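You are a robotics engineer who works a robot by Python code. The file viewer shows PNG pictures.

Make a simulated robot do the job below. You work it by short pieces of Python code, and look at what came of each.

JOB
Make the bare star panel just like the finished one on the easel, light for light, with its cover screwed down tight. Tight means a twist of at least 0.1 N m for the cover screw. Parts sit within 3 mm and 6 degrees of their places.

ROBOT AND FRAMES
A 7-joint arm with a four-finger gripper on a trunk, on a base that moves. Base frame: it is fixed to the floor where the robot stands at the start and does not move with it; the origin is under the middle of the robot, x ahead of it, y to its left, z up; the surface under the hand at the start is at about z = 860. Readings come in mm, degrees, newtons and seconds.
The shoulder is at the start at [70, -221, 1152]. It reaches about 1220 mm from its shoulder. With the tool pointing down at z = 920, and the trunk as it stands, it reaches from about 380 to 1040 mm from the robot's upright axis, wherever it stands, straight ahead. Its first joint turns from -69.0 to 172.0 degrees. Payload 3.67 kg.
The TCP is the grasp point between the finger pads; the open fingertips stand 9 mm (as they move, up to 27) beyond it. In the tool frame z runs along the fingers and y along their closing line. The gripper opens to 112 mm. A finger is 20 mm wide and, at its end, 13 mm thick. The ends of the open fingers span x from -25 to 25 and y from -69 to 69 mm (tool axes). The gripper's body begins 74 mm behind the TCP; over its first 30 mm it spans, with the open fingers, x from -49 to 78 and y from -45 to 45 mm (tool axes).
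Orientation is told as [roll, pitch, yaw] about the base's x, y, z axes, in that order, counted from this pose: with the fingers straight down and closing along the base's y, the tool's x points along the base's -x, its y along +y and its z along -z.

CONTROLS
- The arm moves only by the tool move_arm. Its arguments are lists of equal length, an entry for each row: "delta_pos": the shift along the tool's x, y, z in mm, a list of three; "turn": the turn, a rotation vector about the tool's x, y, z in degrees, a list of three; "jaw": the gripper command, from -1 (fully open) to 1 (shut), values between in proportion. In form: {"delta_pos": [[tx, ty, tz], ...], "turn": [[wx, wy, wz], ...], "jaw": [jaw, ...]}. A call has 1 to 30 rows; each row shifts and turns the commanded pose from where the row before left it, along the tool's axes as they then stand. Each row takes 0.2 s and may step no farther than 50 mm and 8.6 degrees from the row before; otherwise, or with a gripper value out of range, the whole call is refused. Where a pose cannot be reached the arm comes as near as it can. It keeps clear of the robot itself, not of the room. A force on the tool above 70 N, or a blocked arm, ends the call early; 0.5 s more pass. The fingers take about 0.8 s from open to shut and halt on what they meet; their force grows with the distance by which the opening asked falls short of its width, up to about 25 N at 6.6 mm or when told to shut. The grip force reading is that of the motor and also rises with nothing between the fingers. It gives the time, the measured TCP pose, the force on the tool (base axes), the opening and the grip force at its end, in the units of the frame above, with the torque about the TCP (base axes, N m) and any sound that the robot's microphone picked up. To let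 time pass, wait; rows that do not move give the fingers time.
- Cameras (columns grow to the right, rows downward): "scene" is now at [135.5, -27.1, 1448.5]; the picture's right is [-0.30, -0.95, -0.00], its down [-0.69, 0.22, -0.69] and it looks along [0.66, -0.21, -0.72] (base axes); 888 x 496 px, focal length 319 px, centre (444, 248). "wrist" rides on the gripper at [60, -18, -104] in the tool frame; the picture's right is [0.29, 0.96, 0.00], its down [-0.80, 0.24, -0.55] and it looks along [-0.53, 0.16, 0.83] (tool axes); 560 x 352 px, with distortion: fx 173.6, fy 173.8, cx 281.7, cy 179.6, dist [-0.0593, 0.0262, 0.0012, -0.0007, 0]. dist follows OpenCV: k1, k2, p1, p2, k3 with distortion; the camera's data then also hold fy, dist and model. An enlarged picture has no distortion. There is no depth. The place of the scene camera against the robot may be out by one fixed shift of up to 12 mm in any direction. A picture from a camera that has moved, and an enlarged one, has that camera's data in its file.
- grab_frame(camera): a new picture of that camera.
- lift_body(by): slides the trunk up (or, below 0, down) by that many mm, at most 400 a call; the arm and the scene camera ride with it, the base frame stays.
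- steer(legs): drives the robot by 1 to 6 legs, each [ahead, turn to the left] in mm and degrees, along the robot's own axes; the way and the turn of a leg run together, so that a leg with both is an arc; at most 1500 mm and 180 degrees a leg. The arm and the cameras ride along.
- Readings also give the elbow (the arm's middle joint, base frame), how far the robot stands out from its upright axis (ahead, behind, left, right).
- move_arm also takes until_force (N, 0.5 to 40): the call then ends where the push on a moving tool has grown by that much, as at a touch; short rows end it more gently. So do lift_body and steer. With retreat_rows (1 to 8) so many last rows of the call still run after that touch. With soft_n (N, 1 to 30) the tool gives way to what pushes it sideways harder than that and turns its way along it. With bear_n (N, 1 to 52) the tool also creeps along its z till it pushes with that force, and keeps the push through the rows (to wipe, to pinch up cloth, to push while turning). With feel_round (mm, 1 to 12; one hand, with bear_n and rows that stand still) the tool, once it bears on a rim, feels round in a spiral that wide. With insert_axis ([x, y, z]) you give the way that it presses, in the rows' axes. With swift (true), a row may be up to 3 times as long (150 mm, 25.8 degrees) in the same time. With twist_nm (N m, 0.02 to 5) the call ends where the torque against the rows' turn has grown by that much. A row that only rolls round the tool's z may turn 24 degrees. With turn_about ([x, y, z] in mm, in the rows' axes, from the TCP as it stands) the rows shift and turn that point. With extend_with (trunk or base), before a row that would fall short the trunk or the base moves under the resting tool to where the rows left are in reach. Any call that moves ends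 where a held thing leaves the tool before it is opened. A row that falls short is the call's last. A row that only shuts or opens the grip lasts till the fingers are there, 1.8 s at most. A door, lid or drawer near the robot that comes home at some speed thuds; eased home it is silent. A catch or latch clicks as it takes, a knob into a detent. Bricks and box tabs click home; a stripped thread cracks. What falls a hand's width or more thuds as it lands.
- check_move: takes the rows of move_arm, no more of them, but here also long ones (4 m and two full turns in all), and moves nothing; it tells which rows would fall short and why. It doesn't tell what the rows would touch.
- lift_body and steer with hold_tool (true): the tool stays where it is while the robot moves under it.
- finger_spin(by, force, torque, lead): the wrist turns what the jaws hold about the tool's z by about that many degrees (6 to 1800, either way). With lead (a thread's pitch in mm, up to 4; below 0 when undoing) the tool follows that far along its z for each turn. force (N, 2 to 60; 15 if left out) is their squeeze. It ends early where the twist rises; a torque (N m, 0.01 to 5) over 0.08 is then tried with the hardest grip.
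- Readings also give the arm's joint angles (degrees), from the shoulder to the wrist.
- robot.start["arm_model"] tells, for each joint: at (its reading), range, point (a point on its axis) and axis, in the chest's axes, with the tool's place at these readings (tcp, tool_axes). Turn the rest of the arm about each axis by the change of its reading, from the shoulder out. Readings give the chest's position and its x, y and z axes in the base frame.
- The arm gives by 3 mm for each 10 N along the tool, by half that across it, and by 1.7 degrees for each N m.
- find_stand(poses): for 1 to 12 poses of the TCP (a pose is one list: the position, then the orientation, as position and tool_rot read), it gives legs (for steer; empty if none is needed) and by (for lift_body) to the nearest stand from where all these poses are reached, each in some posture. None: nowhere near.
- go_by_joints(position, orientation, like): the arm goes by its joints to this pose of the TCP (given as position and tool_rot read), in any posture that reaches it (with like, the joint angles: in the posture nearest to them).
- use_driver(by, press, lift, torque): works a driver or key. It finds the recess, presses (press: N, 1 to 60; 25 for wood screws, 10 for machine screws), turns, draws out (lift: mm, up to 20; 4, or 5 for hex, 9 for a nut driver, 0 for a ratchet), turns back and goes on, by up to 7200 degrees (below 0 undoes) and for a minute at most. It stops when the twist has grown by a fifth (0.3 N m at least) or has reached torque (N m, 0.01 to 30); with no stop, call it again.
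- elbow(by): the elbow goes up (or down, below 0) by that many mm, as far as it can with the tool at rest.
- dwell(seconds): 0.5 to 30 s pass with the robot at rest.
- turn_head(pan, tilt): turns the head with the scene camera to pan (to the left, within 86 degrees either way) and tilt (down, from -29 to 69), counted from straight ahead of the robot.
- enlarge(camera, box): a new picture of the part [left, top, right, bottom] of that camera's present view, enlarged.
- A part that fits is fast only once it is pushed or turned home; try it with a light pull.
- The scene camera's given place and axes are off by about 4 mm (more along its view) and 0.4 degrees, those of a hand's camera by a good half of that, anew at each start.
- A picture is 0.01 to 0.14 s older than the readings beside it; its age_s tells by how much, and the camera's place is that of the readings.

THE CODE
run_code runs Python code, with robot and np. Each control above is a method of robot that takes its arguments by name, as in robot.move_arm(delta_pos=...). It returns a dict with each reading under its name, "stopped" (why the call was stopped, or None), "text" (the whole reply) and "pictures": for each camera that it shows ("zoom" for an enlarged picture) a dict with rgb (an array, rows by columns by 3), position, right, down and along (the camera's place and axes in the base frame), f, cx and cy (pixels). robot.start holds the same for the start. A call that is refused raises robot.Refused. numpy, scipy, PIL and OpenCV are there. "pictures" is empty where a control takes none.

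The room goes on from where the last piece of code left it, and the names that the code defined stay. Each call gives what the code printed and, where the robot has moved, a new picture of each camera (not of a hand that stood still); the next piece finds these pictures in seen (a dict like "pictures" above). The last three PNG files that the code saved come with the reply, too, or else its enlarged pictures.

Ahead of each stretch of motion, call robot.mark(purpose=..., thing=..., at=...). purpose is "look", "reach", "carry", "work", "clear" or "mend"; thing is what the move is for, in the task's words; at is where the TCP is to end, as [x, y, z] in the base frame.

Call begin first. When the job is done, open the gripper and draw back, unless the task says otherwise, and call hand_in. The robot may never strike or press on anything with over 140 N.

Request:
begin()

```text
The code runs in /workdir/runs/start0.
time_s: 0.0
position: [635.0, 27.0, 1194.6]
tool_rot: [0.0, 0.0, 0.0]
wrist_force: [0.3, -0.1, -0.8]
torque: [0.01, 0.0, -0.02]
gripper_width: 111.8
grasp_force: 0.1
joint angles: [162.1, -3.3, 26.1, 104.6, -5.9, -58.0, 28.9]
elbow: [260.7, -174.8, 1636.3]
trunk travel left (down, up): [-600.0, 240.0]
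robot x, y, heading: [-0.7, -2.3, 0.1]
stands out: [702.0, 280.0, 300.0, 300.0]
chest position: [0.3, -1.2, 1156.0]
chest axes: [[1.0, 0.0, -0.0001], [0.0, 1.0, 0.0002], [0.0001, -0.0002, 1.0]]
head pan, tilt: [-17.5, 46.3]
at 0 s; pictures: scene, wrist
```

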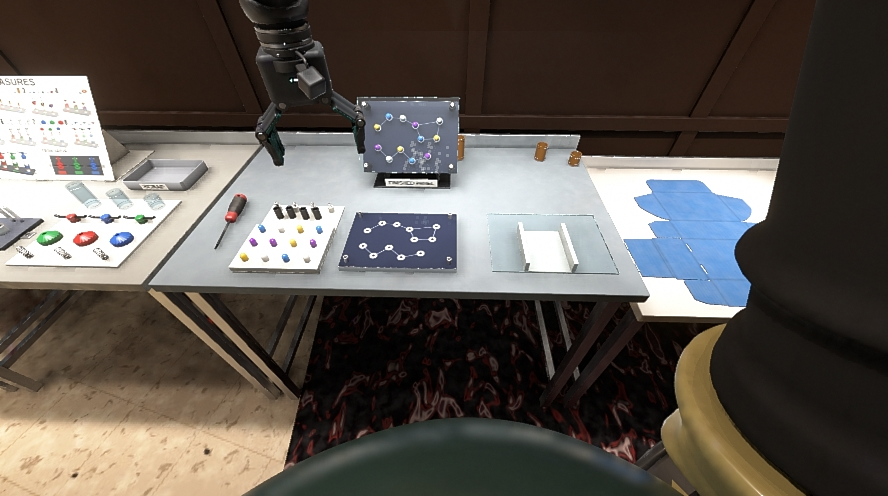

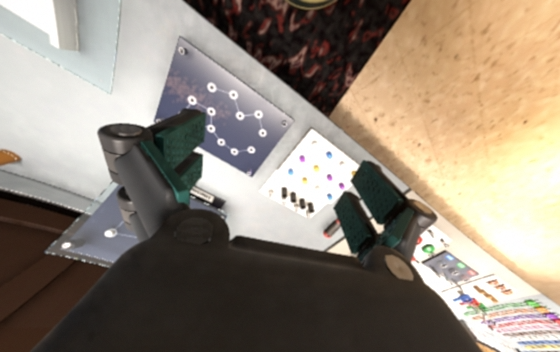

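```python
import numpy as np, cv2
from PIL import Image
print(robot.start.keys())
print(robot.start['arm_model'])
def save(p,name):
    Image.fromarray(p['rgb']).save(name)
Z={}
for n,b in dict(easel=[345,90,475,195],panel=[330,200,470,280],tray=[205,185,355,280]).items():
    r=robot.enlarge(camera='scene',box=b)
    p=r['pictures']['zoom']; Z[n]=p
    print({k:v for k,v in p.items() if k!='rgb'},p['rgb'].shape)
    save(p,n+'.png')
```

```text
dict_keys(['stopped', 'text', 'time_s', 'position', 'tool_rot', 'wrist_force', 'torque', 'gripper_width', 'grasp_force', 'joint angles', 'elbow', 'trunk travel left (down, up)', 'robot x, y, heading', 'stands out', 'chest position', 'chest axes', 'head pan, tilt', 'pictures', 'arm_model'])
{'at': [162.1, -3.26, 26.08, 104.63, -5.85, -57.99, 28.94], 'range': [[-66.0, 170.0], [-23.0, 147.0], [-147.0, 147.0], [2.0, 144.0], [-164.0, 164.0], [-115.0, 115.0], [-172.0, 172.0]], 'point': [[69.8, -136.0, -3.9], [69.8, -221.3, -3.9], [117.7, -212.4, 144.3], [260.3, -175.6, 479.2], [392.9, -106.5, 428.7], [635.2, 27.4, 255.7], [635.2, 27.3, 200.7]], 'axis': [[0.0, -1.0, 0.0002], [0.9517, -0.0001, -0.3072], [0.3067, 0.057, 0.9501], [-0.434, 0.8968, 0.0863], [0.7422, 0.4102, -0.53], [0.4838, -0.8752, 0.0002], [0.0002, -0.0001, -1.0]], 'slides': [False, False, False, False, False, False, False], 'tcp': [635.2, 27.3, 34.2], 'tool_axes': [[-1.0, 0.0001, -0.0002], [0.0001, 1.0, -0.0001], [0.0002, -0.0001, -1.0]]}
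{'position': array([ 135.5,  -27.1, 1448.5]), 'right': array([-3.003e-01, -9.538e-01, -1.000e-04]), 'down': array([-0.6902,  0.2174, -0.6902]), 'along': array([ 0.6584, -0.2072, -0.7236]), 'f': 1505.5, 'cx': 604.6, 'cy': 746.4, 'age_s': 0.036} (496, 888, 3)
{'position': array([ 135.5,  -27.1, 1448.5]), 'right': array([-3.003e-01, -9.538e-01, -1.000e-04]), 'down': array([-0.6902,  0.2174, -0.6902]), 'along': array([ 0.6584, -0.2072, -0.7236]), 'f': 1975.9, 'cx': 716.8, 'cy': 297.6, 'age_s': 0.036} (496, 888, 3)
{'position': array([ 135.5,  -27.1, 1448.5]), 'right': array([-3.003e-01, -9.538e-01, -1.000e-04]), 'down': array([-0.6902,  0.2174, -0.6902]), 'along': array([ 0.6584, -0.2072, -0.7236]), 'f': 1663.9, 'cx': 1300.3, 'cy': 328.9, 'age_s': 0.036} (496, 888, 3)
at 0 s; pictures: easel.png, panel.png, tray.png
```

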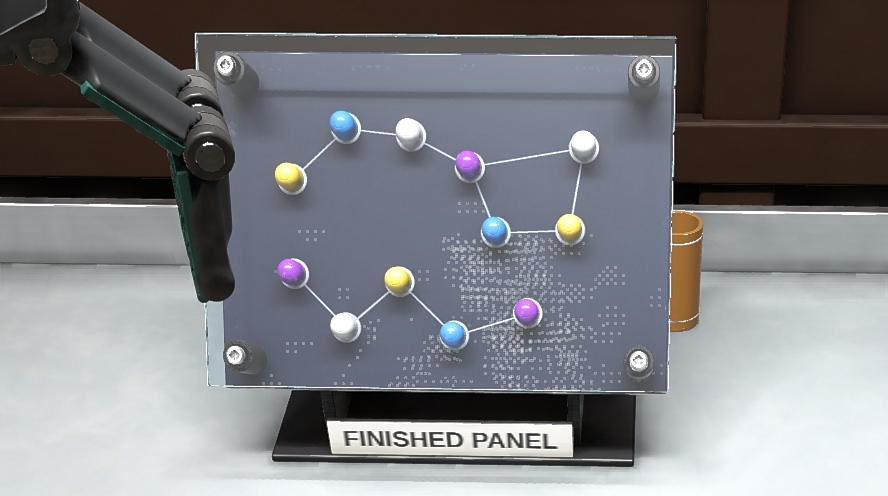

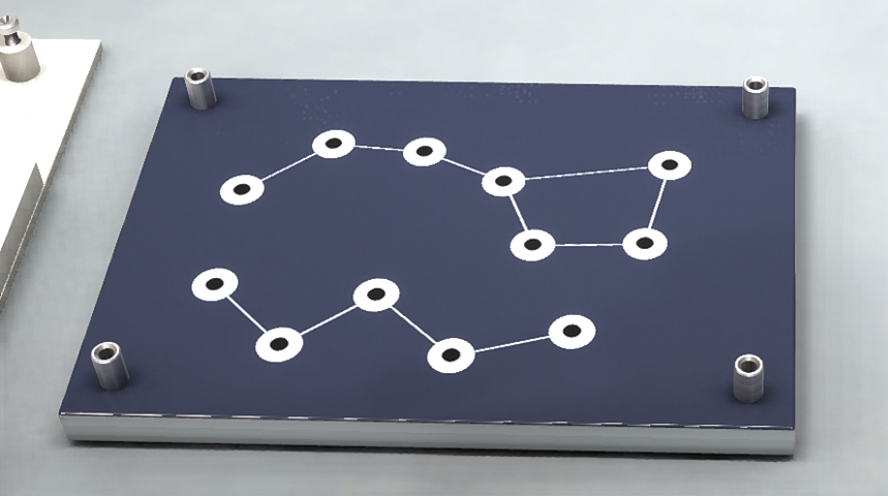

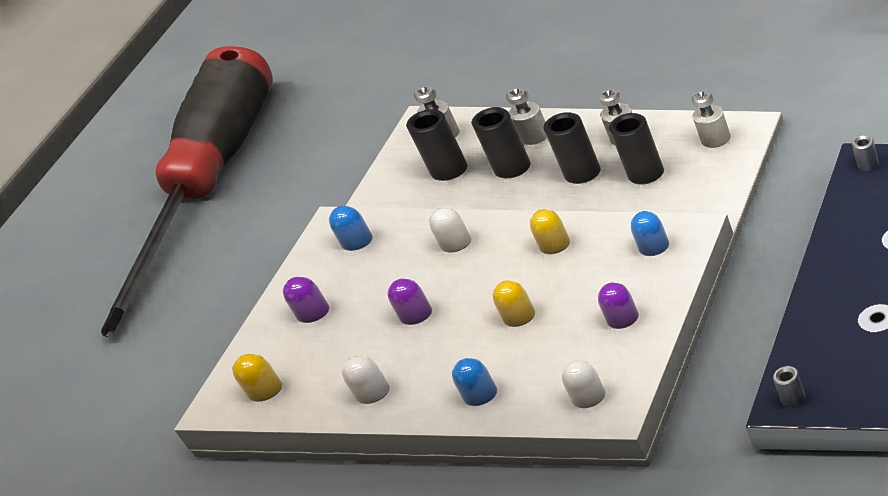

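```python
for n,b in dict(cover=[480,200,630,285],small=[265,195,345,230],corner=[425,92,475,120]).items():
    r=robot.enlarge(camera='scene',box=b)
    p=r['pictures']['zoom']; Z[n]=p
    print({k:v for k,v in p.items() if k!='rgb'},p['rgb'].shape)
    save(p,n+'.png')
```

```text
{'position': array([ 135.5,  -27.1, 1448.5]), 'right': array([-3.003e-01, -9.538e-01, -1.000e-04]), 'down': array([-0.6902,  0.2174, -0.6902]), 'along': array([ 0.6584, -0.2072, -0.7236]), 'f': 1859.7, 'cx': -203.7, 'cy': 280.1, 'age_s': 0.036} (496, 888, 3)
{'position': array([ 135.5,  -27.1, 1448.5]), 'right': array([-3.003e-01, -9.538e-01, -1.000e-04]), 'down': array([-0.6902,  0.2174, -0.6902]), 'along': array([ 0.6584, -0.2072, -0.7236]), 'f': 3537.5, 'cx': 1986.9, 'cy': 642.0, 'age_s': 0.036} (496, 888, 3)
{'position': array([ 135.5,  -27.1, 1448.5]), 'right': array([-3.003e-01, -9.538e-01, -1.000e-04]), 'down': array([-0.6902,  0.2174, -0.6902]), 'along': array([ 0.6584, -0.2072, -0.7236]), 'f': 5099.2, 'cx': 348.0, 'cy': 2520.0, 'age_s': 0.036} (496, 888, 3)
at 0 s; pictures: cover.png, small.png, corner.png
```

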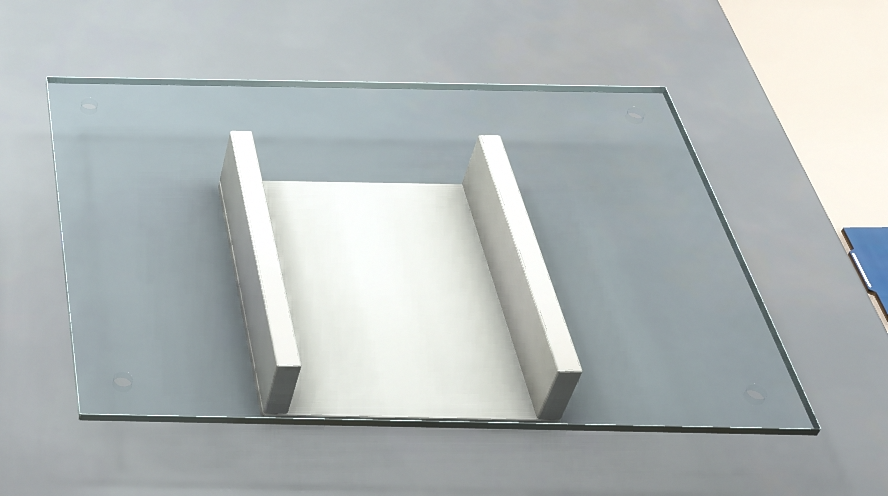

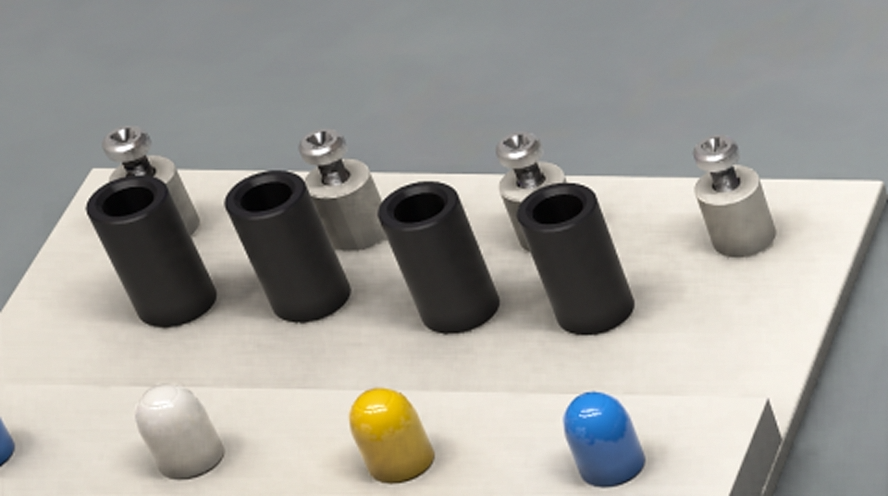

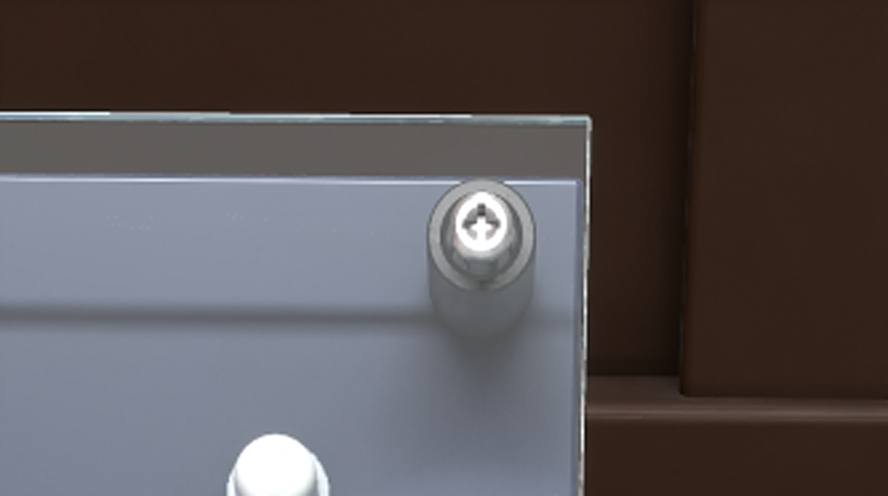

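```python
for n,(c,b) in dict(grip=('scene',[235,40,395,175]),wl=('wrist',[90,90,250,220]),wr=('wrist',[310,140,470,270])).items():
    r=robot.enlarge(camera=c,box=b)
    p=r['pictures']['zoom']; Z[n]=p
    print({k:v for k,v in p.items() if k!='rgb'},p['rgb'].shape)
    save(p,n+'.png')
print({k:v for k,v in robot.start['pictures']['wrist'].items() if k!='rgb'})
print({k:v for k,v in robot.start['pictures']['scene'].items() if k!='rgb'})
```

```text
{'position': array([ 135.5,  -27.1, 1448.5]), 'right': array([-3.003e-01, -9.538e-01, -1.000e-04]), 'down': array([-0.6902,  0.2174, -0.6902]), 'along': array([ 0.6584, -0.2072, -0.7236]), 'f': 1170.9, 'cx': 918.0, 'cy': 764.2, 'age_s': 0.036} (496, 888, 3)
{'position': array([ 575.7,    9.2, 1297.4]), 'right': array([-2.878e-01,  9.576e-01,  5.000e-04]), 'down': array([0.797 , 0.2393, 0.5546]), 'along': array([ 0.5309,  0.16  , -0.8321]), 'f': 454.6, 'cx': 580.3, 'cy': 241.8, 'age_s': 0.046} (350, 560, 3)
{'position': array([ 575.7,    9.2, 1297.4]), 'right': array([-2.878e-01,  9.576e-01,  5.000e-04]), 'down': array([0.797 , 0.2393, 0.5546]), 'along': array([ 0.5309,  0.16  , -0.8321]), 'f': 453.4, 'cx': -12.3, 'cy': 107.7, 'age_s': 0.046} (350, 560, 3)
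{'position': array([ 575.7,    9.2, 1297.4]), 'right': array([-2.878e-01,  9.576e-01,  5.000e-04]), 'down': array([0.797 , 0.2393, 0.5546]), 'along': array([ 0.5309,  0.16  , -0.8321]), 'f': 173.6, 'cx': 281.7, 'cy': 179.6, 'fy': 173.8, 'dist': array([-0.0593,  0.0262,  0.0012, -0.0007,  0.    ]), 'model': 'radial', 'age_s': 0.046}
{'position': array([ 135.5,  -27.1, 1448.5]), 'right': array([-3.003e-01, -9.538e-01, -1.000e-04]), 'down': array([-0.6902,  0.2174, -0.6902]), 'along': array([ 0.6584, -0.2072, -0.7236]), 'f': 318.7, 'cx': 444.0, 'cy': 248.0, 'age_s': 0.036}
at 0 s; pictures: grip.png, wl.png, wr.png
```

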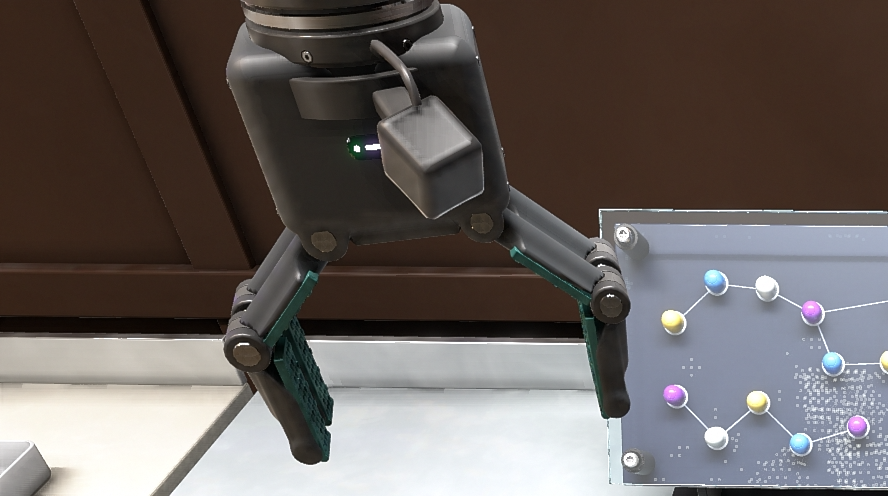

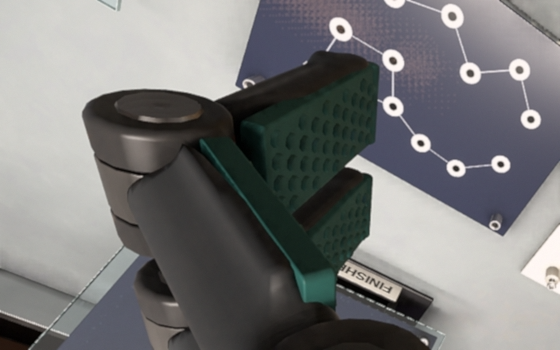

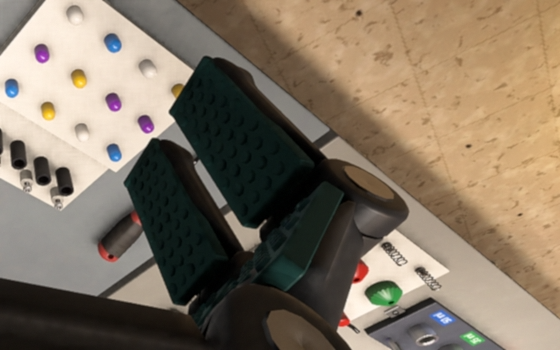

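```python
def ray(p,u,v):
    d=np.array(p['right'])*(u-p['cx'])/p['f']+np.array(p['down'])*(v-p['cy'])/p['f']+np.array(p['along'])
    return np.array(p['position'],float),d/np.linalg.norm(d)
def bp(p,u,v,z):
    o,d=ray(p,u,v); return o+d*(z-o[2])/d[2]
def proj(p,X):
    X=np.asarray(X,float)-p['position']
    z=X@p['along']
    return np.stack([p['cx']+p['f']*(X@p['right'])/z,p['cy']+p['f']*(X@p['down'])/z],-1)
np.set_printoptions(precision=2,suppress=True,linewidth=150)
P=Z['panel']
for n,uv in dict(FL=(60,413),FR=(795,429),BR=(796,88),BL=(174,77)).items(): print(n,bp(P,*uv,872))
print('bottom',bp(P,68,441,860),bp(P,795,455,860))
holes_px=[(241.5,189),(333,143.5),(424,151),(503,181),(669,165),(644.5,243),(532,244),(214.5,284),(279,344),(376,294),(451,355),(572,331)]
for uv in holes_px: print(bp(P,*uv,872))
print('posts base')
for uv in [(202,103),(755,112),(749,394),(113,381)]: print(bp(P,*uv,872))
print('posts top')
for uv in [(198,73),(756,82),(749,362),(106,351)]: print(bp(P,*uv,886))
T=Z['tray']
print('tray')
for uv in [(175,430),(638,440),(727,214),(320,207)]: print(bp(T,*uv,876))
led_px=[(354,238),(453,240),(553,242),(652,244),(311,310),(414,312),(517,314),(621,316),(263,388),(370,391),(478,393),(586,395)]
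for uv in led_px: print(bp(T,*uv,876))
print('driver',bp(T,107,332,863),bp(T,183,185,870),bp(T,243,62,875))
C=Z['cover']
for uv in [(80,414),(819,429),(665,87),(47,76)]: print(bp(C,*uv,900))
for uv in [(122,381),(755,392),(635,114),(89,105)]: print(bp(C,*uv,900))
```

```text
FL [677.31  65.39 872.  ]
FR [ 585.47 -199.78  872.  ]
BR [ 773.33 -265.09  872.  ]
BL [864.87   0.14 872.  ]
bottom [673.23  65.52 860.  ] [ 582.62 -199.16  860.  ]
[781.73 -18.45 872.  ]
[798.77 -60.57 872.  ]
[782.08 -97.4  872.  ]
[ 753.17 -125.73  872.  ]
[ 741.54 -196.25  872.  ]
[ 698.86 -173.01  872.  ]
[ 712.28 -128.43  872.  ]
[728.57  -0.01 872.  ]
[687.8 -19.9 872. ]
[703.32 -61.49 872.  ]
[661.69 -83.37 872.  ]
[ 659.84 -131.87  872.  ]
posts base
[843.04  -9.61 872.  ]
[ 763.33 -242.43  872.  ]
[ 607.37 -188.6   872.  ]
[687.75  44.47 872.  ]
posts top
[846.74 -10.95 886.  ]
[ 766.95 -243.88  886.  ]
[ 611.23 -189.69  886.  ]
[690.69  43.77 886.  ]
tray
[748.45 310.26 876.  ]
[679.88 111.98 876.  ]
[821.18  63.04 876.  ]
[889.13 261.13 876.  ]
[859.14 242.83 876.  ]
[842.67 195.41 876.  ]
[826.09 147.62 876.  ]
[809.7  100.43 876.  ]
[811.26 258.81 876.  ]
[794.96 211.51 876.  ]
[778.69 164.33 876.  ]
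[762.32 116.79 876.  ]
[763.9 275.3 876. ]
[747.15 228.24 876.  ]
[730.96 180.9  876.  ]
[714.8  133.67 876.  ]
driver [840.28 358.41 863.  ] [937.   334.09 870.  ] [1033.84  313.55  875.  ]
[ 534.75 -266.17  900.  ]
[ 443.93 -530.11  900.  ]
[ 631.68 -595.23  900.  ]
[ 722.78 -331.58  900.  ]
[ 545.12 -288.32  900.  ]
[ 466.72 -518.71  900.  ]
[ 619.88 -571.27  900.  ]
[ 698.57 -341.72  900.  ]
at 0 s; pictures: none, as the robot has not moved
```

```python
from scipy.spatial.transform import Rotation as Rot
R0=np.diag([-1.,1.,-1.])
def Rtool(rpy): return Rot.from_euler('xyz',rpy,degrees=True).as_matrix()@R0
def rpy_of(R): return Rot.from_matrix(R@R0.T).as_euler('xyz',degrees=True)
S0=robot.start
for n,(c,b) in dict(wl2=('wrist',[150,100,230,200]),wr2=('wrist',[325,150,415,260])).items():
    r=robot.enlarge(camera=c,box=b)
    p=r['pictures']['zoom']; Z[n]=p
    print({k:v for k,v in p.items() if k!='rgb'},p['rgb'].shape)
    im=cv2.resize(p['rgb'],None,fx=2,fy=2,interpolation=cv2.INTER_CUBIC)
    im=(255*(im/255.)**0.6).astype(np.uint8)
    Image.fromarray(im).save(n+'.png')
sp=S0['pictures']['scene']
ex=np.array([np.cos(np.radians(-19.1)),np.sin(np.radians(-19.1)),0]); ey=np.array([-ex[1],ex[0],0])
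def uvz(X): X=np.asarray(X); return np.array([X@ex,X@ey,X[2]])
for uv in [(149,285),(648,296),(580,147),(262,143)]: print(uvz(bp(sp,*uv,860)))
print(S0['position'],S0['tool_rot'])
```

```text
{'position': array([ 575.7,    9.2, 1297.4]), 'right': array([-0.29,  0.96,  0.  ]), 'down': array([0.8 , 0.24, 0.55]), 'along': array([ 0.53,  0.16, -0.83]), 'f': 589.8, 'cx': 599.0, 'cy': 279.2, 'age_s': 0.046} (350, 560, 3)
{'position': array([ 575.7,    9.2, 1297.4]), 'right': array([-0.29,  0.96,  0.  ]), 'down': array([0.8 , 0.24, 0.55]), 'along': array([ 0.53,  0.16, -0.83]), 'f': 535.7, 'cx': 0.2, 'cy': 94.5, 'age_s': 0.046} (350, 560, 3)
[561.46 708.92 860.  ]
[ 562.95 -424.45  860.  ]
[1222.37 -447.99  860.  ]
[1218.77  727.08  860.  ]
[635.0, 27.0, 1194.6] [0.0, 0.0, 0.0]
at 0 s; pictures: wl2.png, wr2.png
```

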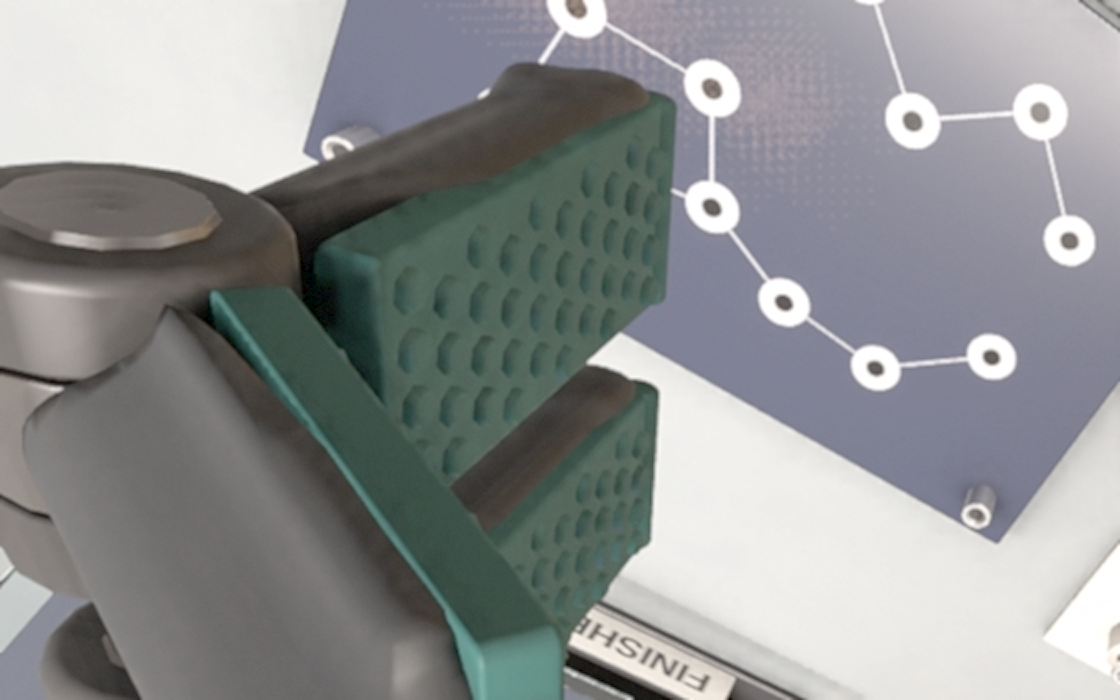

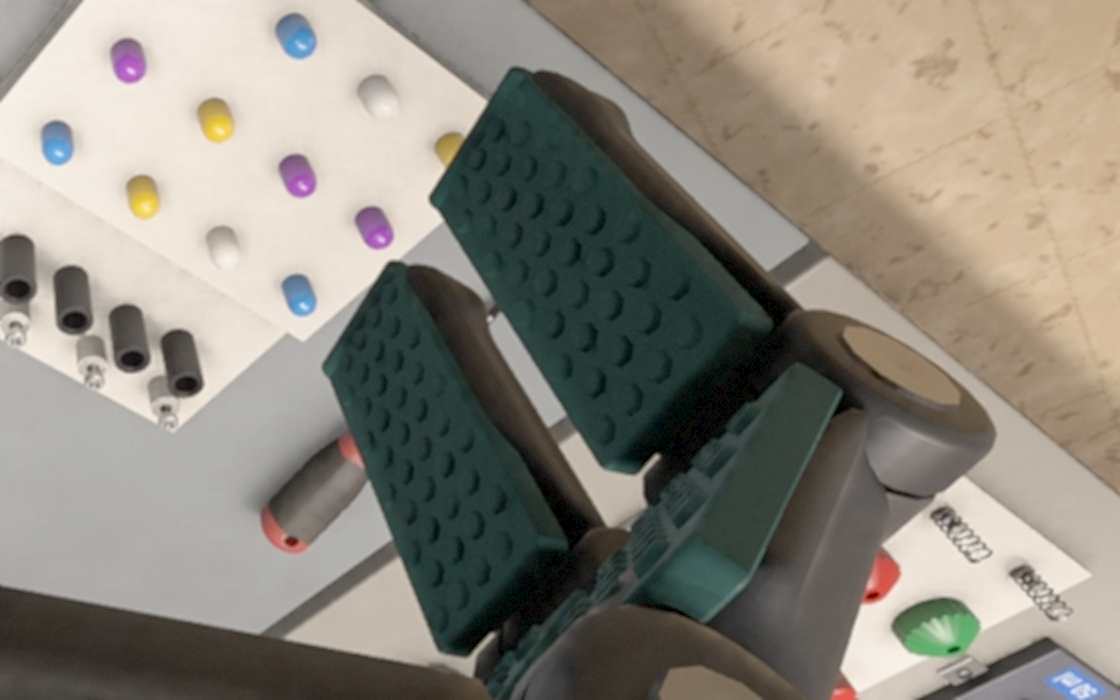

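```python
def totool(p,pos,R):
    q=dict(p); q['position']=R.T@(np.array(p['position'])-pos)
    for k in('right','down','along'): q[k]=R.T@np.array(p[k])
    return q
pos0=np.array(S0['position']);Rs=Rtool(S0['tool_rot'])
def bpy(p,u,v,y):
    o,d=ray(p,u,v); return o+d*(y-o[1])/d[1]
q=totool(Z['wl2'],pos0,Rs); print(q['position'],q['right'],q['down'],q['along'])
for uv in [(674,100),(665,298),(657,390),(649,543),(378,258)]: print(bpy(q,uv[0]/2,uv[1]/2,-56))
q=totool(Z['wr2'],pos0,Rs)
for uv in [(512,70),(430,202),(389,264),(323,368),(742,320),(606,468),(538,540),(443,652)]: print(bpy(q,uv[0]/2,uv[1]/2,56))
def W(u,v,z): return u*ex+v*ey+np.array([0,0,z])
import itertools
poses=[list(W(u,v,z))+[0,0,-19.1] for u,v,z in [(632,359,900),(632,509,900),(733,509,900),(800,500,900),(830,500,900),(800,20,900),(636,20,900),(636,265,900)]]
r=robot.find_stand(poses=poses); print(r['text'])
```

```text
[  59.3  -17.8 -102.8] [ 0.29  0.96 -0.  ] [-0.8   0.24 -0.55] [-0.53  0.16  0.83]
[ 22.1  -56.     8.89]
[  2.38 -56.     9.24]
[ -7.64 -56.     8.32]
[-27.26 -56.     8.25]
[ 23.7  -56.   -37.16]
[21.2  56.    8.83]
[ 1.92 56.    8.56]
[-8.62 56.    8.88]
[-27.96  56.     8.93]
[ 22.13  56.   -36.63]
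[  3.65  56.   -36.36]
[ -7.18  56.   -36.06]
[-25.41  56.   -36.48]
legs: [[0.0, 45.0], [212.1, 0.0], [0.0, -45.0]]
by: 0.0
at 0 s; pictures: scene, wrist
```

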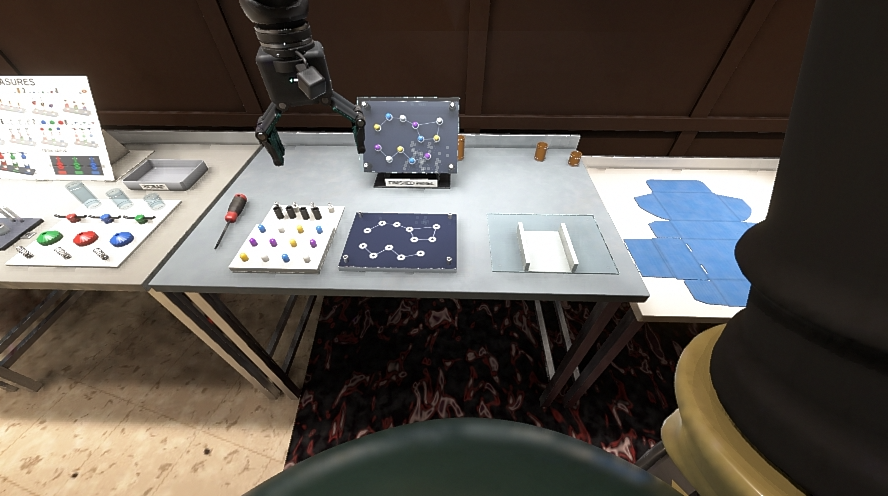

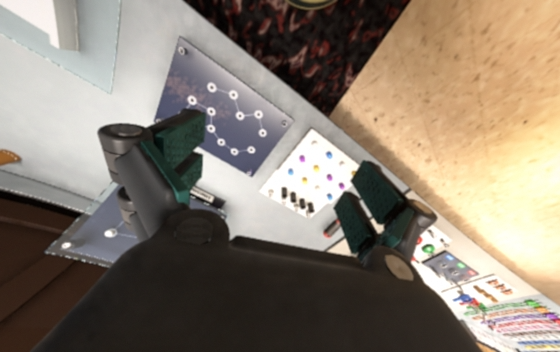

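```python
def zoom(cam,box,name=None,gamma=None,scale=1):
    p=robot.enlarge(camera=cam,box=[float(b) for b in box])['pictures']['zoom']
    if name:
        im=p['rgb']
        if scale!=1: im=cv2.resize(im,None,fx=scale,fy=scale,interpolation=cv2.INTER_CUBIC)
        if gamma: im=(255*(im/255.)**gamma).astype(np.uint8)
        Image.fromarray(im).save(name+'.png')
    return p
def height(p,bot,top,z0):
    B=bp(p,*bot,z0); o,d=ray(p,*top)
    t=((B-o)[:2]@d[:2])/(d[:2]@d[:2]); X=o+t*d
    return uvz(B),X[2]-z0,np.linalg.norm((X-B)[:2])
print('rail',height(Z['cover'],(288,413),(300,366),860),height(Z['cover'],(562,419),(582,372),860))
s=Z['small']
print('spacer',height(s,(178,300),(128,201),864),height(s,(596,307),(558,206),864))
print('holder',height(s,(742,234),(727,181),864),'head',height(s,(742,234),(716,145),864))
print('panel',height(Z['panel'],(791,455),(795,429),860))
print('post',height(Z['panel'],(748,393),(749,362),872))
def wid(p,a,b,z): return np.linalg.norm(bp(p,*a,z)-bp(p,*b,z))
print('spacer od',wid(s,(518,206),(598,206),895),'id',wid(s,(531,206),(585,206),895))
print('head',wid(s,(693,151),(739,151),892),'shank',wid(s,(713,176),(738,176),885),'holder',wid(s,(695,181),(759,181),880))
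print('led',wid(s,(578,460),(645,460),876))
print('post',wid(Z['panel'],(733,362),(764,362),886),wid(Z['panel'],(739,362),(758,362),886),'hole',wid(Z['panel'],(441,355),(461,355),872),'ring',wid(Z['panel'],(427,355),(475,355),872))
a=zoom('scene',[508,245,588,280],'a')
b=zoom('scene',[225,240,325,280],'b')
c=zoom('scene',[355,145,425,180],'c')
```

```text
rail (array([ 628.56, -168.64,  860.  ]), np.float64(28.962261867424672), np.float64(0.7630228643474862)) (array([ 628.54, -279.95,  860.  ]), np.float64(28.89721547670831), np.float64(0.667430884039349))
spacer (array([800.23, 492.81, 864.  ]), np.float64(32.07754878464277), np.float64(0.3647658334420863)) (array([800.55, 386.9 , 864.  ]), np.float64(32.53923712503172), np.float64(0.023855076290917834))
holder (array([829.83, 357.98, 864.  ]), np.float64(17.14525516367121), np.float64(0.5652090363255634)) head (array([829.83, 357.98, 864.  ]), np.float64(28.590423883582616), np.float64(0.7552005620242574))
panel (array([615.67,   3.98, 860.  ]), np.float64(15.569593248718093), np.float64(1.0864152358868724))
post (array([636.14,  20.92, 872.  ]), np.float64(17.929534917758474), np.float64(0.17629892616060586))
spacer od 19.604904430251956 id 13.233310490397516
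head 11.527511264006849 shank 6.294837106075843 holder 16.232736537172546
led 15.759378534842211
post 11.827811961600288 7.249304105491924 hole 7.846802475585289 ring 18.832325941446282
at 0 s; pictures: a.png, b.png, c.png
```

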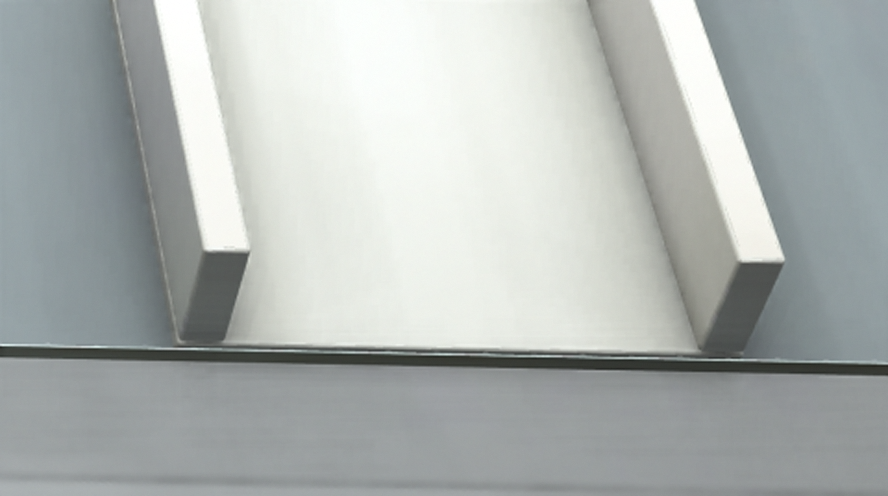

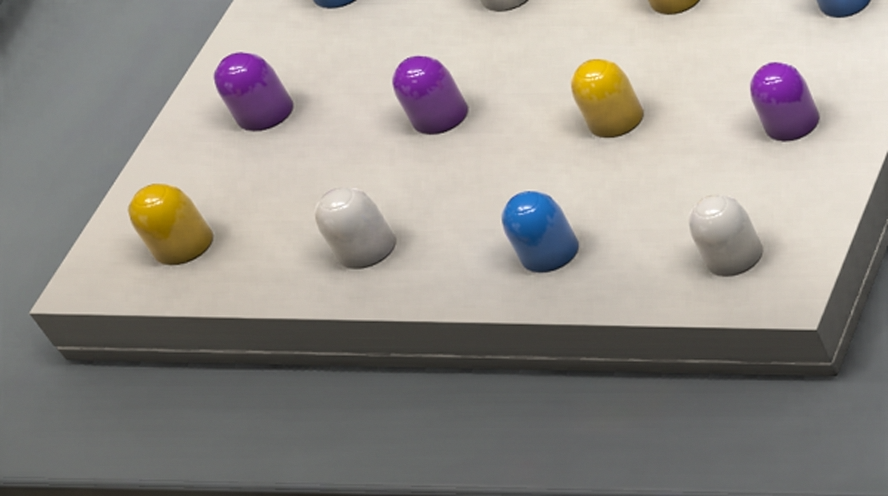

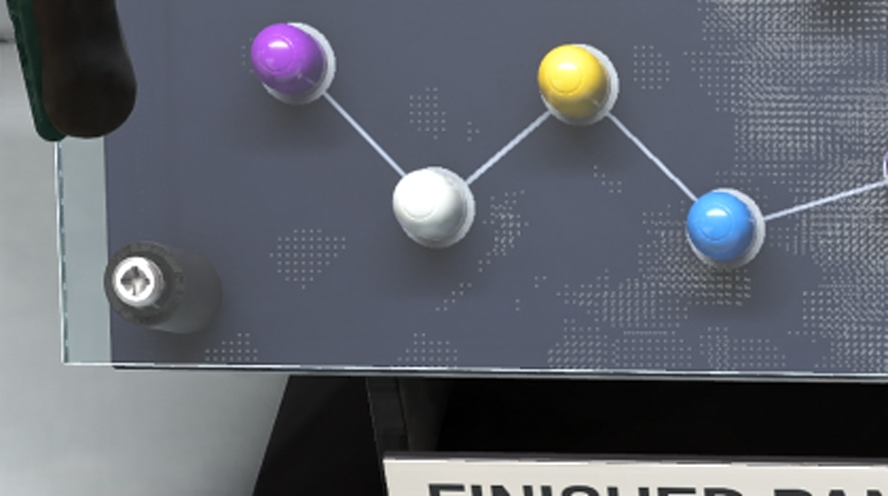

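```python
AM=S0['arm_model']
AX=np.array(AM['axis']);AX/=np.linalg.norm(AX,axis=1)[:,None];PT=np.array(AM['point']);Q0=np.array(AM['at']);RNG=np.array(AM['range'])
def fk(q):
    R=np.eye(3);t=np.zeros(3);pts=[];axs=[]
    for i in range(7):
        pts.append(R@PT[i]+t);axs.append(R@AX[i])
        Ri=Rot.from_rotvec(AX[i]*np.radians(q[i]-Q0[i])).as_matrix()
        t=R@(PT[i]-Ri@PT[i])+t;R=R@Ri
    return R@np.array(AM['tcp'])+t,R@np.array(AM['tool_axes']).T,np.array(pts),np.array(axs)
from scipy.optimize import least_squares
def ik(p,R,q0,w=0.02):
    def f(q):
        pp,RR,_,_=fk(q)
        return np.r_[pp-p,Rot.from_matrix(RR@R.T).as_rotvec()*300,w*(q-q0)]
    s=least_squares(f,np.clip(q0,RNG[:,0]+1.1,RNG[:,1]-1.1),bounds=(RNG[:,0]+1,RNG[:,1]-1))
    return s.x,np.linalg.norm(s.fun[:6])
def Rz(a): return Rot.from_euler('z',a,degrees=True).as_matrix()
TY=-19.1
def Rhor(ydown=True,tilt=0):
    z=ex*np.cos(np.radians(tilt))-np.array([0,0,1])*np.sin(np.radians(tilt))
    x=-ey if ydown else ey
    return np.stack([x,np.cross(z,x),z],1)
Rd=Rtool([0,0,TY])
targets=dict(ledFL=(W(750,509,900),Rd),ledNR=(W(647,359,900),Rd),scrL=(W(845,510,900),Rd),postBR=(W(815,20,920),Rd),postFR=(W(650,20,920),Rd),postFL=(W(650,265,920),Rd),
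  covA=(W(605,-222,891),Rhor(True,4)),covA0=(W(560,-222,895),Rhor(True,4)),panA=(W(618,141,909),Rhor(True)),panA0=(W(560,141,909),Rhor(True)),
  covB=(W(605,-222,891),Rhor(False,4)),covB0=(W(560,-222,895),Rhor(False,4)),panB=(W(618,141,909),Rhor(False)),panB0=(W(560,141,909),Rhor(False)))
def test(bx,by,h,cz=1156,verbose=True):
    print('stand',bx,by,h,'uv',uvz([bx,by,0]))
    for n,(p,R) in targets.items():
        pl=Rz(-h)@(p-np.array([bx,by,0]));Rl=Rz(-h)@R
        q,e=ik(pl-[0,0,cz],Rl,Q0)
        r=robot.find_stand(poses=[list(map(float,np.r_[pl,rpy_of(Rl)]))])
        print(n,pl,q.round(0),round(e,1),'elbow',fk(q)[2][3].round(0),r.get('legs'),r.get('by'))
test(150,150,0)
test(*W(40,300,0)[:2],TY)
```

```text
stand 150 150 0 uv [ 92.66 190.83   0.  ]
ledFL [725.27  85.57 900.  ] [136. -18.  18.  96.   0. -37.  44.] 0.0 elbow [436. -49. 325.] [] 0.0
ledNR [578.85 -22.47 900.  ] [146. -13.  17. 122.   1. -22.  39.] 0.0 elbow [379. -97. 397.] [] 0.0
scrL [815.36  55.42 900.  ] [129. -14.  15.  83.  -4. -44.  42.] 0.0 elbow [482. -84. 284.] [] 0.0
postBR [ 626.68 -397.78  920.  ] [147.  18.  -9. 117. -20. -29.  19.] 0.0 elbow [ 367. -387.  391.] [] 0.0
postFR [ 470.76 -343.79  920.  ] [155.  12. -13. 139. -19. -15.  20.] 0.0 elbow [ 316. -335.  441.] [] 0.0
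postFL [ 550.93 -112.28  920.  ] [150.  -6.  12. 130.  -3. -20.  35.] 0.0 elbow [ 361. -164.  425.] [] 0.0
covA [ 349.05 -557.75  891.  ] [ 169.   59.  -28.  143. -163.  -72.   37.] 249.7 elbow [ 150. -676.  238.] [] 100.0
covA0 [ 306.53 -543.02  895.  ] [ 169.   59.  -31.  143. -163.  -72.   38.] 276.8 elbow [ 149. -676.  239.] [] 100.0
panA [ 480.12 -218.98  909.  ] [ 111.  -22.    7.  143. -127. -114.  117.] 57.3 elbow [532. -22. 132.] [] 100.0
panA0 [ 425.31 -200.    909.  ] [ 110.  -22.   15.  143. -118. -114.  116.] 91.3 elbow [532. -18. 127.] [] 100.0
covB [ 349.05 -557.75  891.  ] [169.  66. -70. 143. -63.  94.  60.] 17.6 elbow [ 116. -711.  168.] [] 100.0
covB0 [ 306.53 -543.02  895.  ] [169.  68. -77. 143. -71.  99.  61.] 33.0 elbow [ 109. -716.  155.] [] 100.0
panB [ 480.12 -218.98  909.  ] [111. -22.   7. 143.  53. 114. 117.] 57.2 elbow [532. -22. 132.] [] 100.0
panB0 [ 425.31 -200.    909.  ] [110. -22.  15. 143.  62. 114. 116.] 91.2 elbow [532. -18. 127.] [] 100.0
stand 135.96332618003242 270.39595768809505 -19.1 uv [ 40. 300.   0.]
ledFL [710. 209. 900.] [133. -22.  27.  88.  -9. -42.  40.] 0.0 elbow [440. -11. 297.] [] 0.0
ledNR [607.  59. 900.] [143. -15.  23. 114.  -6. -27.  33.] 0.0 elbow [394. -73. 376.] [] 0.0
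scrL [805. 210. 900.] [125. -22.  22.  72.  -8. -51.  35.] 0.0 elbow [480. -14. 241.] [[75.0, 0.0]] 0.0
postBR [ 775. -280.  920.] [136.  13.   6.  99. -22. -39.  12.] 0.0 elbow [ 449. -338.  335.] [] 0.0
postFR [ 610. -280.  920.] [147.  12.   0. 123. -24. -26.  15.] 0.0 elbow [ 377. -329.  404.] [] 0.0
postFL [610. -35. 920.] [145.  -7.  18. 119. -10. -26.  28.] 0.0 elbow [ 391. -145.  400.] [] 0.0
covA [ 565. -522.  891.] [ 145.  140.   29.  132. -159.  -20.  -62.] 0.0 elbow [-127. -571. -337.] [] 0.0
covA0 [ 520. -522.  895.] [ 138.  143.   34.  135. -153.  -18.  -68.] 0.0 elbow [-175. -550. -326.] [] 0.0
panA [ 578. -159.  909.] [ 117.  -20.    2.  143. -159. -114.  106.] 6.8 elbow [521. -42. 186.] [] 0.0
panA0 [ 520. -159.  909.] [ 115.  -22.    4.  143. -153. -114.  108.] 53.7 elbow [521. -24. 167.] [] 100.0
covB [ 565. -522.  891.] [163.  69. -37. 132. -57.  65.  59.] 0.0 elbow [ 147. -715.  145.] [] 0.0
covB0 [ 520. -522.  895.] [165.  66. -45. 135. -60.  70.  61.] 0.0 elbow [ 144. -707.  171.] [] 0.0
panB [ 578. -159.  909.] [102.  34.  31. 143. -23. 112.  41.] 6.8 elbow [ 510. -494.   57.] [] 0.0
panB0 [ 520. -159.  909.] [ 54.  54.  77. 143. -50.  96.   6.] 42.6 elbow [ 334. -622. -207.] [] 100.0
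at 0 s; pictures: scene, wrist
```

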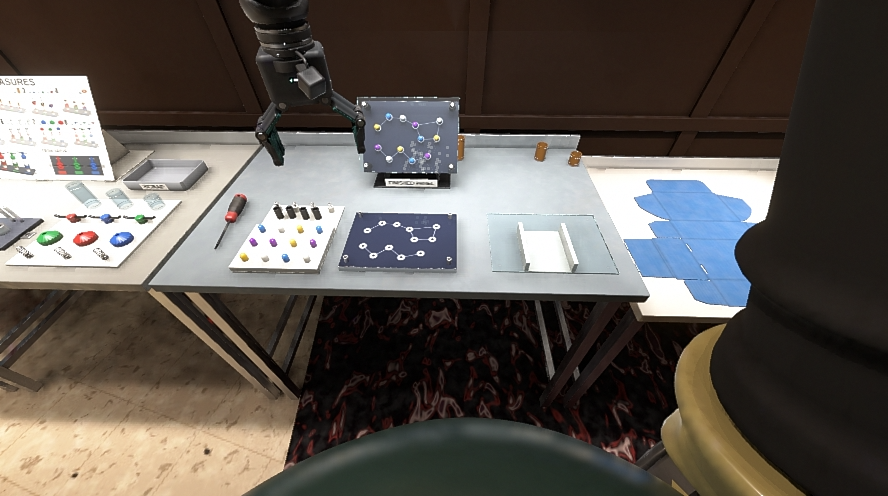

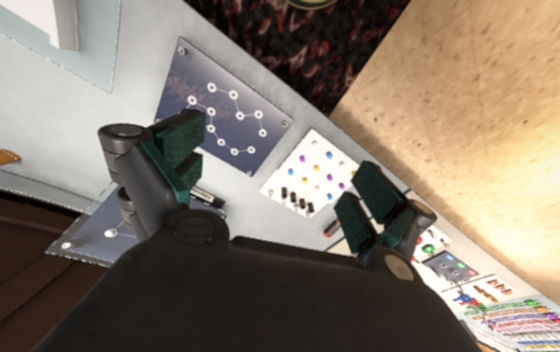

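```python
def rows_between(p0,R0_,p1,R1,n):
    rv=Rot.from_matrix(R0_.T@R1).as_rotvec(); dp=[];tr=[]
    for i in range(n):
        Ri=R0_@Rot.from_rotvec(rv*i/n).as_matrix()
        dp.append([float(x) for x in Ri.T@(p1-p0)/n]); tr.append([float(x) for x in np.degrees(rv/n)])
    return dp,tr
def emu(bx,by,h,seq,lift=0):
    p,R=pos0.copy(),Rs.copy();DP=[];TR=[]
    for (pw,Rw,n) in seq:
        pl=Rz(-h)@(pw-np.array([bx,by,0]))-[0,0,lift];Rl=Rz(-h)@Rw
        a,b=rows_between(p,R,pl,Rl,n);DP+=a;TR+=b;p,R=pl,Rl
    r=robot.check_move(delta_pos=DP,turn=TR,jaw=[-1]*len(DP))
    return r['text']
for (u,v,h) in [(90,260,-10),(90,300,TY),(70,240,0),(90,200,0)]:
    b=W(u,v,0);print('=====',u,v,h,b)
    print(emu(b[0],b[1],h,[(W(845,510,900),Rd,3),(W(647,510,900),Rd,2),(W(650,20,900),Rd,2),(W(815,20,900),Rd,2)]))
    for yd in (True,False):
      for lift in (120,220):
        print(yd,lift,emu(b[0],b[1],h,[(W(650,20,1000),Rd,2),(W(560,-222,895),Rhor(yd,4),8),(W(605,-222,891),Rhor(yd,4),1),(W(610,-222,960),Rhor(yd),1),(W(618,141,960),Rhor(yd),4),(W(618,141,909),Rhor(yd),1),(W(570,141,909),Rhor(yd),1),(W(700,400,1000),Rd,8)],lift))
```

```text
===== 90 260 -10 [170.12 216.24   0.  ]
every row is in reach
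True 120 would fall short: row 5, 6, 7, 8, 9, 10, 11, 12, 13, 14, 15, 16, 17, 18, 19, 20, 21, 22, 23, 24, 25, 26 (row 5: joint 4 at its end (1 is at the shoulder); short by 35.0 mm and 15.0 degrees; another posture of the arm reaches the last pose; with extend_with the robot looks for a place from which the rows are in reach)
True 220 would fall short: row 14, 15, 16, 17, 18, 19, 20 (row 14: the arm would meet the robot's body; short by 90.0 mm and 0.0 degrees; another posture of the arm reaches the last pose; with extend_with the robot looks for a place from which the rows are in reach)
False 120 would fall short: row 15, 16, 19, 20, 21, 22, 23, 24, 25, 26 (row 15: joint 4 at its end (1 is at the shoulder); short by 79.0 mm and 0.0 degrees; another posture of the arm reaches the last pose; with extend_with the robot looks for a place from which the rows are in reach)
False 220 every row is in reach
===== 90 300 -19.1 [183.21 254.04   0.  ]
every row is in reach
True 120 would fall short: row 6, 7, 8, 9, 10, 11, 12, 13, 14, 15, 16, 17, 18, 19, 20, 21, 22, 23 (row 6: joint 4 at its end (1 is at the shoulder); short by 34.0 mm and 14.0 degrees; another posture of the arm reaches the last pose; with extend_with the robot looks for a place from which the rows are in reach)
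True 220 would fall short: row 13, 14, 15, 16, 17, 18, 19, 20, 21, 22, 23, 24, 25, 26 (row 13: the arm would meet the robot's body; short by 54.0 mm and 0.0 degrees; another posture of the arm reaches the last pose; with extend_with the robot looks for a place from which the rows are in reach)
False 120 would fall short: row 20, 21, 22, 23, 24, 25, 26 (row 20: joint 1, 4 at its end (1 is at the shoulder); short by 28.0 mm and 11.0 degrees; another posture of the arm reaches the last pose; with extend_with the robot looks for a place from which the rows are in reach)
False 220 every row is in reach
===== 70 240 0 [144.68 203.88   0.  ]
every row is in reach
True 120 would fall short: row 4, 5, 6, 7, 8, 9, 10, 11, 12, 13, 14, 15, 16, 17, 18, 19, 20, 21, 22, 23 (row 4: joint 4 at its end (1 is at the shoulder); short by 16.0 mm and 7.0 degrees; another posture of the arm reaches the last pose; with extend_with the robot looks for a place from which the rows are in reach)
True 220 would fall short: row 15, 16, 17, 18 (row 15: joint 2, 6 at its end (1 is at the shoulder); short by 12.0 mm and 1.0 degrees; another posture of the arm reaches the last pose; with extend_with the robot looks for a place from which the rows are in reach)
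False 120 would fall short: row 5, 6, 14, 15, 16, 19, 20, 21, 22, 23, 24, 25, 26 (row 5: joint 4 at its end (1 is at the shoulder); short by 16.0 mm and 7.0 degrees; another posture of the arm reaches the last pose; with extend_with the robot looks for a place from which the rows are in reach)
False 220 would fall short: row 22, 23, 24, 25, 26 (row 22: joint 1, 2 at its end (1 is at the shoulder); short by 16.0 mm and 6.0 degrees; another posture of the arm reaches the last pose; with extend_with the robot looks for a place from which the rows are in reach)
===== 90 200 0 [150.49 159.54   0.  ]
every row is in reach
True 120 would fall short: row 4, 5, 6, 7, 8, 9, 10, 11, 12, 13, 14, 15, 16, 17, 18, 19, 20, 21, 22, 23, 24, 25, 26 (row 4: joint 4 at its end (1 is at the shoulder); short by 33.0 mm and 14.0 degrees; another posture of the arm reaches the last pose; with extend_with the robot looks for a place from which the rows are in reach)
True 220 would fall short: row 5, 6, 7, 8, 9, 10, 11, 12, 13, 14, 15, 16, 22, 23, 24, 25, 26 (row 5: joint 4 at its end (1 is at the shoulder); short by 34.0 mm and 14.0 degrees; another posture of the arm reaches the last pose; with extend_with the robot looks for a place from which the rows are in reach)
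False 120 would fall short: row 4, 5, 6, 7, 8, 9, 10, 11, 12, 13, 14, 15, 16, 17, 18, 19, 20, 21, 22, 23, 24, 25 (row 4: joint 4 at its end (1 is at the shoulder); short by 28.0 mm and 12.0 degrees; another posture of the arm reaches the last pose; with extend_with the robot looks for a place from which the rows are in reach)
False 220 every row is in reach
at 0 s; pictures: scene, wrist
```

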